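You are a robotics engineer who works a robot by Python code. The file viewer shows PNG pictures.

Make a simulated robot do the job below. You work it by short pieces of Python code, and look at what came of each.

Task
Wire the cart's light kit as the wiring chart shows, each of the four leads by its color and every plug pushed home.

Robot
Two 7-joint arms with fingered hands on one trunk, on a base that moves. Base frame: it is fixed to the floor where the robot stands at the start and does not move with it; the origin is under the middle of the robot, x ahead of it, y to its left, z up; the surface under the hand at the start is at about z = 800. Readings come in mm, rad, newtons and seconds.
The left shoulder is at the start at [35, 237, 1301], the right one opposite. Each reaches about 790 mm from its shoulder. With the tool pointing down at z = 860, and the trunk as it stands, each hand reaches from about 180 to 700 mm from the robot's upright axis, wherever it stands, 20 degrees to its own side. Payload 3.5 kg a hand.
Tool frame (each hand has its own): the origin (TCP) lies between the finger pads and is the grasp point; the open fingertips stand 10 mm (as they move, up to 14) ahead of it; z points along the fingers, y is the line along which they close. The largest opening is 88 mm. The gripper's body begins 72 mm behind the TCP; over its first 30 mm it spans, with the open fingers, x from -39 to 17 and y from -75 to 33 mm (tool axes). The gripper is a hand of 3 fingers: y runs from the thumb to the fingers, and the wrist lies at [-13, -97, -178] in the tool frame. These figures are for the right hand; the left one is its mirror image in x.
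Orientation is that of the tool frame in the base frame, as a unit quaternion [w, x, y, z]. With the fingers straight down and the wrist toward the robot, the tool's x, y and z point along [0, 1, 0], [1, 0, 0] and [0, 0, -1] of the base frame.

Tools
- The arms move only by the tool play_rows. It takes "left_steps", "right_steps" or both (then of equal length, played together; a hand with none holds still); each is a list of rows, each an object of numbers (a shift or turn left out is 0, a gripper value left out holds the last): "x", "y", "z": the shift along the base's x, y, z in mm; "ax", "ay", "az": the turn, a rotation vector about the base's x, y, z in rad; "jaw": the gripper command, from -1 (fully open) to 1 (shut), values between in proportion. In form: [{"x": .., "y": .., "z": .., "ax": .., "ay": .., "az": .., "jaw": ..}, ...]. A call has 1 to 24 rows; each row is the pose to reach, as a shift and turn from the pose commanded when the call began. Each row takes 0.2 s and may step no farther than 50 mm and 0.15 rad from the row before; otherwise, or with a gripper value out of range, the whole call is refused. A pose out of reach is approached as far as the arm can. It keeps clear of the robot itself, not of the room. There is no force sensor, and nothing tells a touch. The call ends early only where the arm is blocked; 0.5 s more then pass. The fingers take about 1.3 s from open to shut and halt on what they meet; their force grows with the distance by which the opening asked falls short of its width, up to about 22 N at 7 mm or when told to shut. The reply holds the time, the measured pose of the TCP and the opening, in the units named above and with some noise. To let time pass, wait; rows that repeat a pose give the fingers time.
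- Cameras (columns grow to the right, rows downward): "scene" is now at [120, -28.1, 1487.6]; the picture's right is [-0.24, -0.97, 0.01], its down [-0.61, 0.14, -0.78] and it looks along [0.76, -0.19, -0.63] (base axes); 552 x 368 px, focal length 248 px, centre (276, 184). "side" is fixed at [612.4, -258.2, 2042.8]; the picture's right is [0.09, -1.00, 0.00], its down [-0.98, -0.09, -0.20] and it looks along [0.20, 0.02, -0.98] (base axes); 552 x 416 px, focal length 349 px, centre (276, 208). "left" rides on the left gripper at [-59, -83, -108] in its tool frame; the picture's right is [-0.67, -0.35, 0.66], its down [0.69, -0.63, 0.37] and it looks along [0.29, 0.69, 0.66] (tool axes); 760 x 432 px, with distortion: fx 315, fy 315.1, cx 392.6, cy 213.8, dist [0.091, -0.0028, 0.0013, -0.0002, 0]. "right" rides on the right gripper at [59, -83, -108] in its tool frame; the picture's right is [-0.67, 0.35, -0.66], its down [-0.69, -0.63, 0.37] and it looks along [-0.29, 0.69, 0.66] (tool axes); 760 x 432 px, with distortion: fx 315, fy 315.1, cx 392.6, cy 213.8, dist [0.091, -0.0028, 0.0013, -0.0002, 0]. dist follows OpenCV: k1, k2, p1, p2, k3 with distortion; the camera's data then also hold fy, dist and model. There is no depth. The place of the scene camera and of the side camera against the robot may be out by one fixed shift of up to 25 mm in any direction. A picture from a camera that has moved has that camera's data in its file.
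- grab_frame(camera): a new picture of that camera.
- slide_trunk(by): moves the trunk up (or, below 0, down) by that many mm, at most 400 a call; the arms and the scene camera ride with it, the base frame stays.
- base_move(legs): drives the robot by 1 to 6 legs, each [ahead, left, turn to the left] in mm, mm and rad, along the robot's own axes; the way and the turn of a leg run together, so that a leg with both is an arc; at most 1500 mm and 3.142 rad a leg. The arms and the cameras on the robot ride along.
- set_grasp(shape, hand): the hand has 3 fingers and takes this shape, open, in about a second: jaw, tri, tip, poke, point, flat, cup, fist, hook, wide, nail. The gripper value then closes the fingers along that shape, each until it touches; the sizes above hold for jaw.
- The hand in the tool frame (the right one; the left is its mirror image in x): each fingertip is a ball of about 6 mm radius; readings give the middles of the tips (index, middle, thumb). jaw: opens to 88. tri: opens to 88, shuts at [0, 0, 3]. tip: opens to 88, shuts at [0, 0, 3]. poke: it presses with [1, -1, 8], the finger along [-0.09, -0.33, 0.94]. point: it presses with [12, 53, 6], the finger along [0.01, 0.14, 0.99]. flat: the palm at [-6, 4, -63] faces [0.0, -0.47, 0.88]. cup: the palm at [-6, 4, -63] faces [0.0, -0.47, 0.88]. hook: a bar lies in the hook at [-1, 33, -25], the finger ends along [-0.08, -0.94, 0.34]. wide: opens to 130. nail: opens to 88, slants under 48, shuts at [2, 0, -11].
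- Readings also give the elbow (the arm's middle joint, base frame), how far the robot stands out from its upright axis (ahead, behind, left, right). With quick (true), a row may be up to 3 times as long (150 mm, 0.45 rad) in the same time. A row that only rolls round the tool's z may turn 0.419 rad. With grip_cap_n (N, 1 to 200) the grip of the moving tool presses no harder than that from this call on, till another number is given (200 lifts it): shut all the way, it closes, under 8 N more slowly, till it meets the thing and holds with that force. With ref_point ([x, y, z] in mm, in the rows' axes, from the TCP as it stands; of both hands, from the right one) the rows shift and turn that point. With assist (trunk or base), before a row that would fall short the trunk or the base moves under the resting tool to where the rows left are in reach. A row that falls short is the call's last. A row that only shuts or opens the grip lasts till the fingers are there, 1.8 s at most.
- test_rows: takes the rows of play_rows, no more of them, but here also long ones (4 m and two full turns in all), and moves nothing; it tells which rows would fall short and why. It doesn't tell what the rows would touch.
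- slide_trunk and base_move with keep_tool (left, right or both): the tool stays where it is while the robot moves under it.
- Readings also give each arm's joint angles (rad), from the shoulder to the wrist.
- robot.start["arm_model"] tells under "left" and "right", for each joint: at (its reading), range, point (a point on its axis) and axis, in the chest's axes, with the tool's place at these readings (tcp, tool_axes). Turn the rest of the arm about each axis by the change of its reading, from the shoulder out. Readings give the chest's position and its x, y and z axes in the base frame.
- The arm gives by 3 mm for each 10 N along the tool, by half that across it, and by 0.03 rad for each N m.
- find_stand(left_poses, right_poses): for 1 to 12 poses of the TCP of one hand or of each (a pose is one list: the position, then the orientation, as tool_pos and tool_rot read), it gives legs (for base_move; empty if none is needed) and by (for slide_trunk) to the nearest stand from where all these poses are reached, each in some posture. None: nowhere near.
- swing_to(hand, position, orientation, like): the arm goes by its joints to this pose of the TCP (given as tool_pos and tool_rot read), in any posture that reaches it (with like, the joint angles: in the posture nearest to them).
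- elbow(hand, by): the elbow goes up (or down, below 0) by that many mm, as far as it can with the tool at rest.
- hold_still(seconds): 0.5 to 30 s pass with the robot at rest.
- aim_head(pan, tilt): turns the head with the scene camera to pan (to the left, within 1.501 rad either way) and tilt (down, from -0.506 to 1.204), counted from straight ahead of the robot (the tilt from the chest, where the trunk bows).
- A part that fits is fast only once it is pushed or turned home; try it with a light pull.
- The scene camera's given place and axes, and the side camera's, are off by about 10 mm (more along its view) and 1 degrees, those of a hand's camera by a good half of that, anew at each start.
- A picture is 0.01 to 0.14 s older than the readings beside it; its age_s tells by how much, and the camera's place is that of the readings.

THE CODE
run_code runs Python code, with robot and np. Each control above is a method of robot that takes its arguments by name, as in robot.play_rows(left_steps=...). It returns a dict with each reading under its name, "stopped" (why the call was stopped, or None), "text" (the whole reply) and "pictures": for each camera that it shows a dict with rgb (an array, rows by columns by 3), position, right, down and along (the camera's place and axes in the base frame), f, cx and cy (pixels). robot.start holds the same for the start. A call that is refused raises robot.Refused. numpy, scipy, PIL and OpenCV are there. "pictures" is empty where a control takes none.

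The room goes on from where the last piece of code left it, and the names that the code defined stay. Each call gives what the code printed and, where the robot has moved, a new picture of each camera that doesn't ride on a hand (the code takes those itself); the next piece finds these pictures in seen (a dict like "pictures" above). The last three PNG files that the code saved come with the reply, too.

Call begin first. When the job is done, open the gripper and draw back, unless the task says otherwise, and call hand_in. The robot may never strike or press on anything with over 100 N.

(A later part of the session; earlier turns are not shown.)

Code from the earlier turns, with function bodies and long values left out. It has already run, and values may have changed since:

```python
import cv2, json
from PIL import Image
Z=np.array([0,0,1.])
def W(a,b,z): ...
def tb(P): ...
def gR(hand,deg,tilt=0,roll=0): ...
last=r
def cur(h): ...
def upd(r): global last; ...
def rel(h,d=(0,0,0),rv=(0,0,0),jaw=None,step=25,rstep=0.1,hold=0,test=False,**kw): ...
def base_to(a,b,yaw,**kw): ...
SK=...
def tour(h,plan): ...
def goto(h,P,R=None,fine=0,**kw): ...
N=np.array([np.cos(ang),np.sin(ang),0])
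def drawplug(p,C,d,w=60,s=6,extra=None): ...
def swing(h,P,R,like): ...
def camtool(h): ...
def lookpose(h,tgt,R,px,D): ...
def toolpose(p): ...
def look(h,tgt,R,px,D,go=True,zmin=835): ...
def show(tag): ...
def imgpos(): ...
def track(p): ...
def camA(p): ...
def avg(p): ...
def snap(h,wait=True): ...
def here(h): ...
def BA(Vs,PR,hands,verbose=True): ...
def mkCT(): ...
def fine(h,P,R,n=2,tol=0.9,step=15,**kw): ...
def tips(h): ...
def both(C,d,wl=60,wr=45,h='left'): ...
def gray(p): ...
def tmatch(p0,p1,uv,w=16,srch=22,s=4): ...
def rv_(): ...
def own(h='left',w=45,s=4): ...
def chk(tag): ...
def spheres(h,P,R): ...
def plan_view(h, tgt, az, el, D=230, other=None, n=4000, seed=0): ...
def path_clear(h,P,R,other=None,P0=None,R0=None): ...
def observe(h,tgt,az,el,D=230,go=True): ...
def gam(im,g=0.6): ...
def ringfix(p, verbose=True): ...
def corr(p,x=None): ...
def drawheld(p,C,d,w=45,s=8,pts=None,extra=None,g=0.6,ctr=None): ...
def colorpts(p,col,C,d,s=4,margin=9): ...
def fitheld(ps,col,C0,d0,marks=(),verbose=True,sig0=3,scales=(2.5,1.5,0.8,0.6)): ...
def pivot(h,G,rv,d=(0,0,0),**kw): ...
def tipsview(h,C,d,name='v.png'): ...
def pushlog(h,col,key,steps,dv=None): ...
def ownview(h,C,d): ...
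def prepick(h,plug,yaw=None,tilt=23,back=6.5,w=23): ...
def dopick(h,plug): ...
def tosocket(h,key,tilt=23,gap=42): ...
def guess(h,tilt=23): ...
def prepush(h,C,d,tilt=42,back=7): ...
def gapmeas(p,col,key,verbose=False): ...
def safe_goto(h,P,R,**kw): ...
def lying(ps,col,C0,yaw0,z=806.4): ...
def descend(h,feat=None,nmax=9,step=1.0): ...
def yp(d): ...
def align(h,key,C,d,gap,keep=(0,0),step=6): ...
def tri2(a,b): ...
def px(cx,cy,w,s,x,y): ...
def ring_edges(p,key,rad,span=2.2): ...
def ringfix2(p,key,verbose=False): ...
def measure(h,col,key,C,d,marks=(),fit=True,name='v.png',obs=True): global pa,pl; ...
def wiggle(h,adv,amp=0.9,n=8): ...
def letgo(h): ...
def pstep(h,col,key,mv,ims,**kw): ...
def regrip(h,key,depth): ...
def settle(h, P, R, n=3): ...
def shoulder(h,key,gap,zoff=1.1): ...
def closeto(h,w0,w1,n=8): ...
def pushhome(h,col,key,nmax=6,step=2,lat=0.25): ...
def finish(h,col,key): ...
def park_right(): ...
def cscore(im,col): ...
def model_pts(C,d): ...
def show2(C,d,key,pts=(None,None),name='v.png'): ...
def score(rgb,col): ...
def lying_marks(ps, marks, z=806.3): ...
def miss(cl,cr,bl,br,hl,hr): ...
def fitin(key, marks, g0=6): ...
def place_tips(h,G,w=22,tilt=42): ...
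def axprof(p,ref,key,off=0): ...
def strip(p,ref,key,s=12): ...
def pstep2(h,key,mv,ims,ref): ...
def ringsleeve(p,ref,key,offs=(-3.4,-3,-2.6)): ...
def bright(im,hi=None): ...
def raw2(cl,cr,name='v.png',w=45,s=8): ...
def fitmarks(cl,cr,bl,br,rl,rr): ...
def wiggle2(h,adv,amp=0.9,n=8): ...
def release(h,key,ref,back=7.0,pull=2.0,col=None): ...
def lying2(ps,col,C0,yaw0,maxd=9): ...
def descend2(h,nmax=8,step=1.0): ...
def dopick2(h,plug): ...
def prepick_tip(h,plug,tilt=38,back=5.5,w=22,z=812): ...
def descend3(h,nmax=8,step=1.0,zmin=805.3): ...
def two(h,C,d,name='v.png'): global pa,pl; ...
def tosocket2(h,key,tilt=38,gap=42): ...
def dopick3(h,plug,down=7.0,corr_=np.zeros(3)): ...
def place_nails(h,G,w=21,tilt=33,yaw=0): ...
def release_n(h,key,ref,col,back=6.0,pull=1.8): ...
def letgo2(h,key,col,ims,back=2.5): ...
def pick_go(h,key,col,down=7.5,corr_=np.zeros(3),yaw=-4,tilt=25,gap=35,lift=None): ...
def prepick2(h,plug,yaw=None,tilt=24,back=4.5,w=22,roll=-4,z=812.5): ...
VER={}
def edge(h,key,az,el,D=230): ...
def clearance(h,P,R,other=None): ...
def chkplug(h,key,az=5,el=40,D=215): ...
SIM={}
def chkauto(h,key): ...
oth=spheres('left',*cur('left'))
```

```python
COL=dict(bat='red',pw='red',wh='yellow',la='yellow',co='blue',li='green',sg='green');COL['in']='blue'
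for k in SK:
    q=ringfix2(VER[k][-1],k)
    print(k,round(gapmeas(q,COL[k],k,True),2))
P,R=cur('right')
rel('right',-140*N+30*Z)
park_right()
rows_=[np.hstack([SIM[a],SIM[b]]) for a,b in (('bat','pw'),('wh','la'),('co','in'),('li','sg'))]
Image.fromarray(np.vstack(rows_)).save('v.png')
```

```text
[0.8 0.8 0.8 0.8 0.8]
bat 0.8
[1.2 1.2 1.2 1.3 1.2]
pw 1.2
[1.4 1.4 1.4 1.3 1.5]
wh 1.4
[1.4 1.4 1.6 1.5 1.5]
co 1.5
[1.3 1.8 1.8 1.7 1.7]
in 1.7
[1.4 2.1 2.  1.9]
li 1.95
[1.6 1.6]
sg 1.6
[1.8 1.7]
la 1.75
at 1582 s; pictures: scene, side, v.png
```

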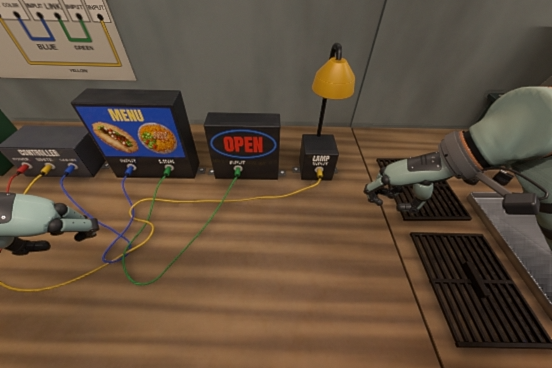

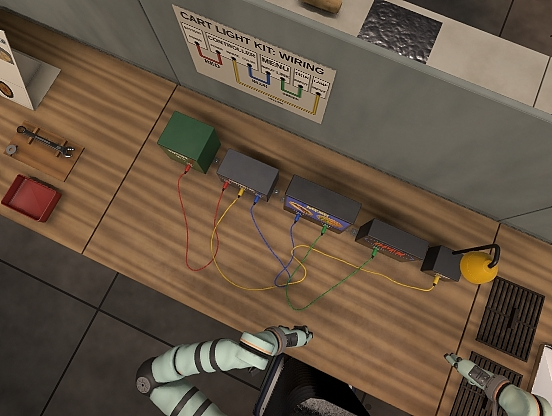

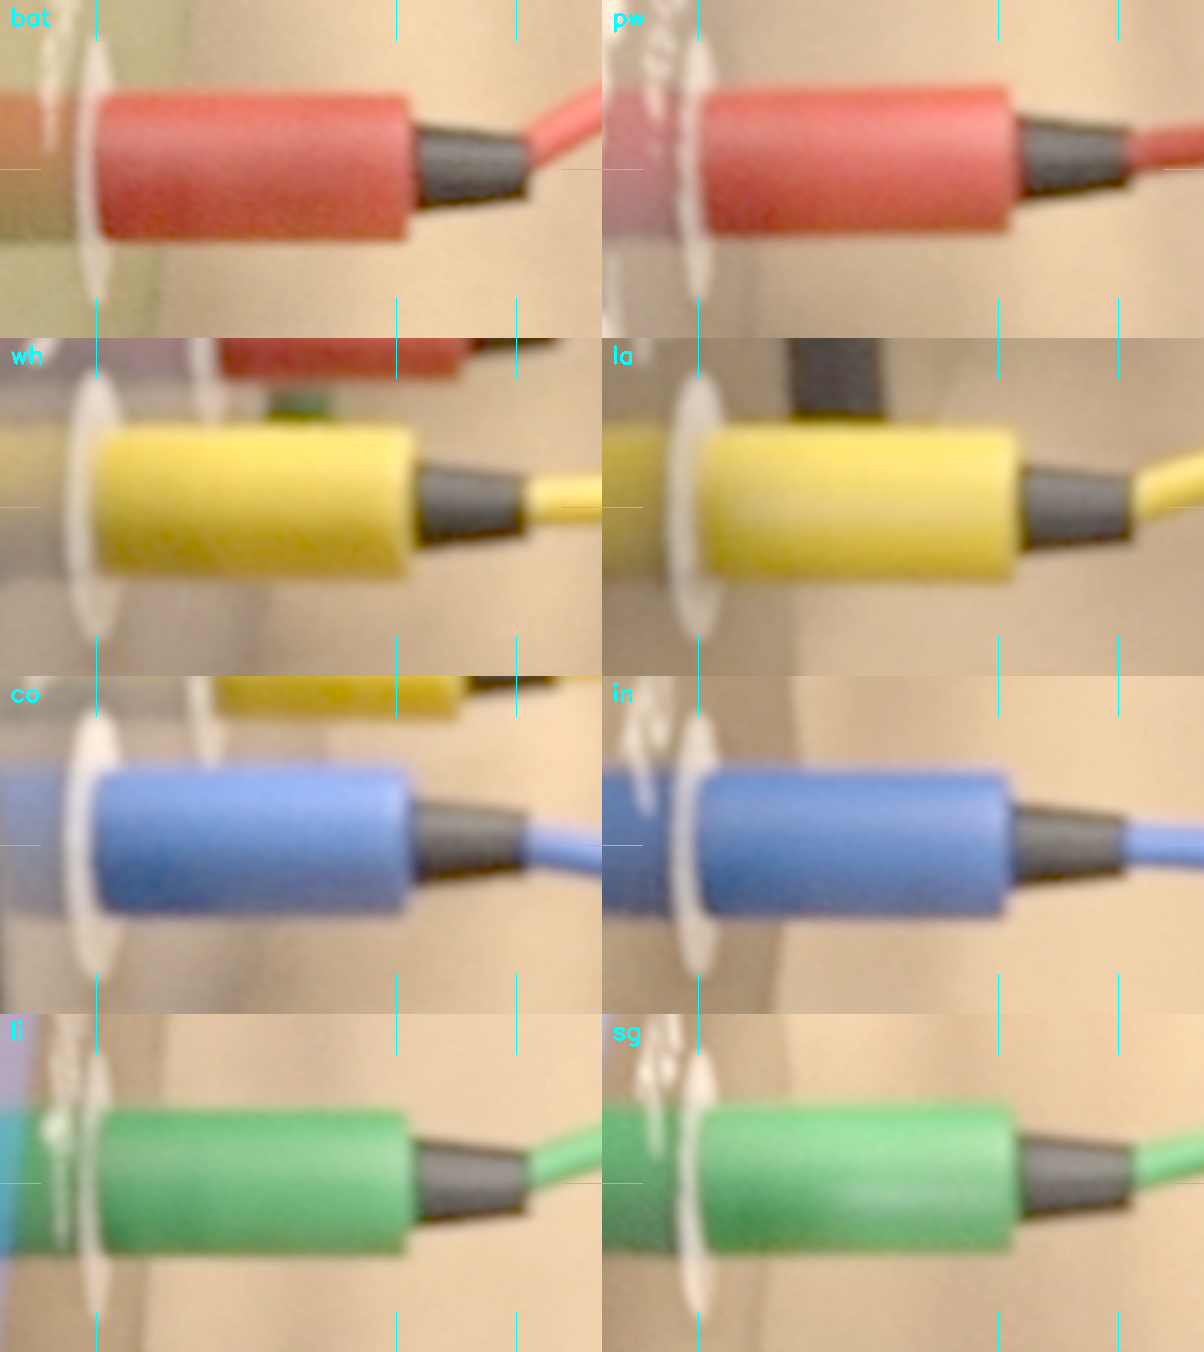

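```python
safe_goto('right',W(580,-620,1030),gR('right',-20,15))
rel('right',jaw=-1,grip_cap_n=200);rel('left',jaw=-1,grip_cap_n=200)
base_to(120,-100,0)
robot.aim_head(pan=0.0,tilt=0.6)
upd(robot.hold_still(seconds=3))
print(tb(cur('left')[0]),tb(cur('right')[0]),last['left_grip_width'],last['right_grip_width'])
pc=robot.grab_frame(camera='scene')['pictures']['scene']
Image.fromarray(cv2.resize(np.asarray(pc['rgb']),None,fx=2.5,fy=2.5,interpolation=cv2.INTER_CUBIC)).save('v.png')
a=np.asarray(robot.start['pictures']['side']['rgb']);b_=np.asarray(robot.grab_frame(camera='side')['pictures']['side']['rgb'])
Image.fromarray(cv2.resize(np.hstack([a,b_]),None,fx=1.4,fy=1.4,interpolation=cv2.INTER_CUBIC)).save('v0.png')
```

```text
[ 465.36  158.5  1023.4 ] [ 486.18 -321.16 1030.3 ] 80.9 82.6
at 1603 s; pictures: scene, side, v.png, v0.png
```

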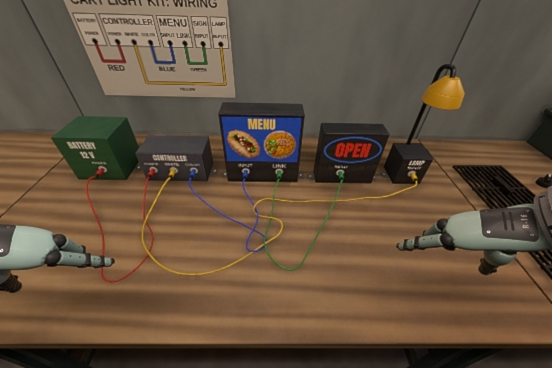

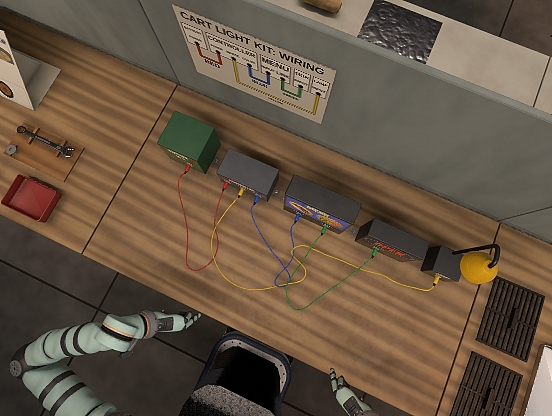

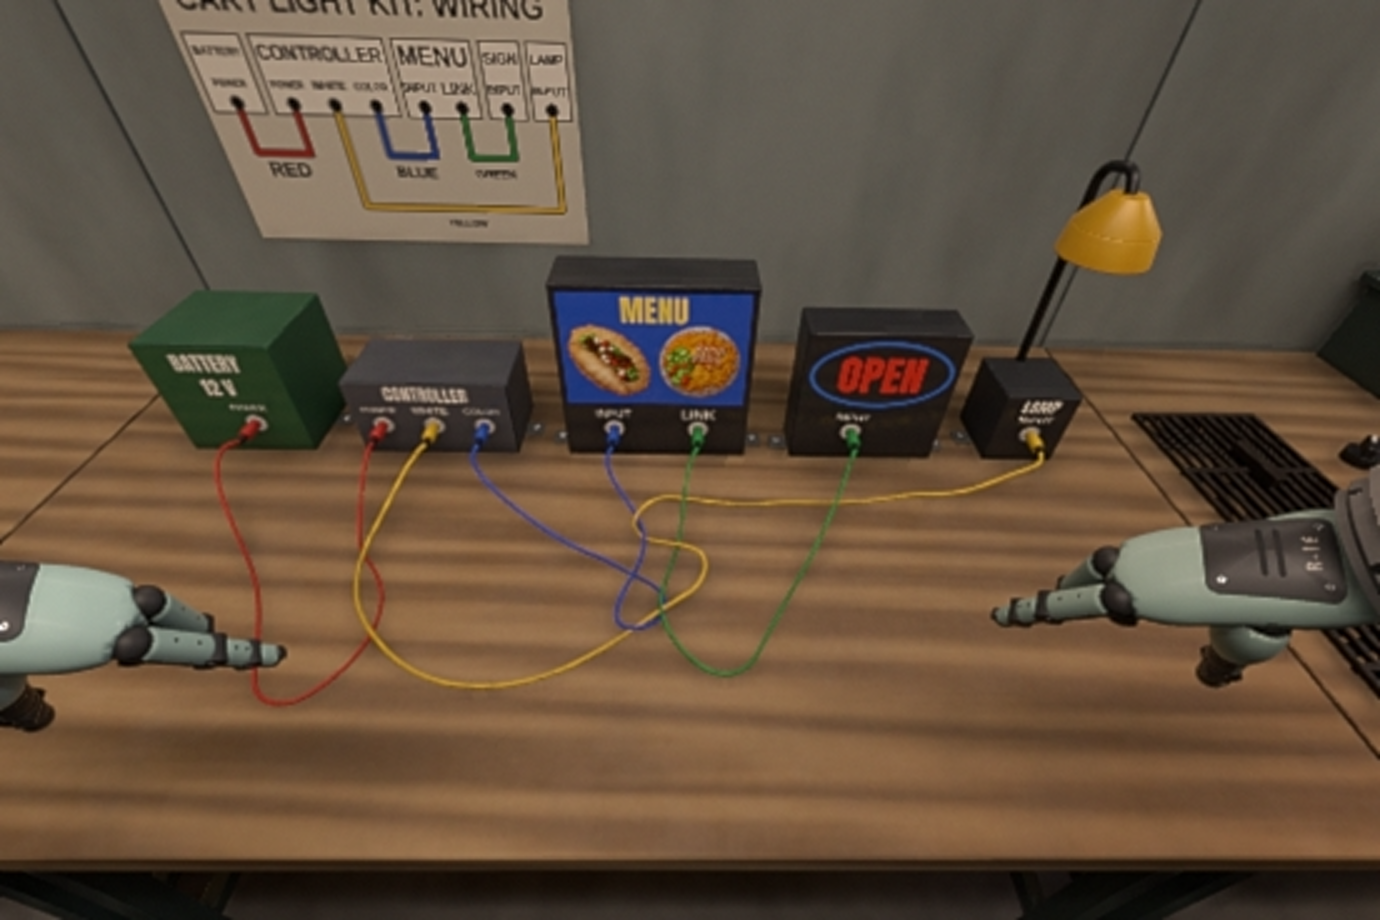

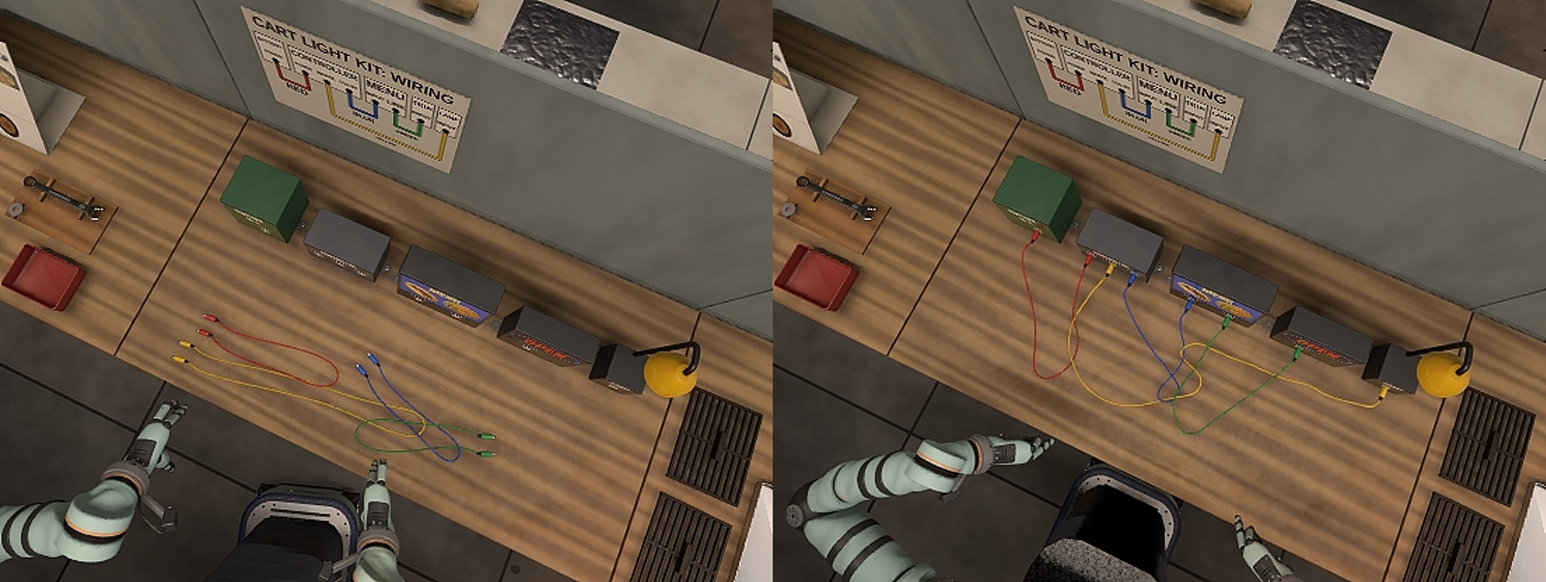

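Request:
hand_in()

```text
Handed in.
```

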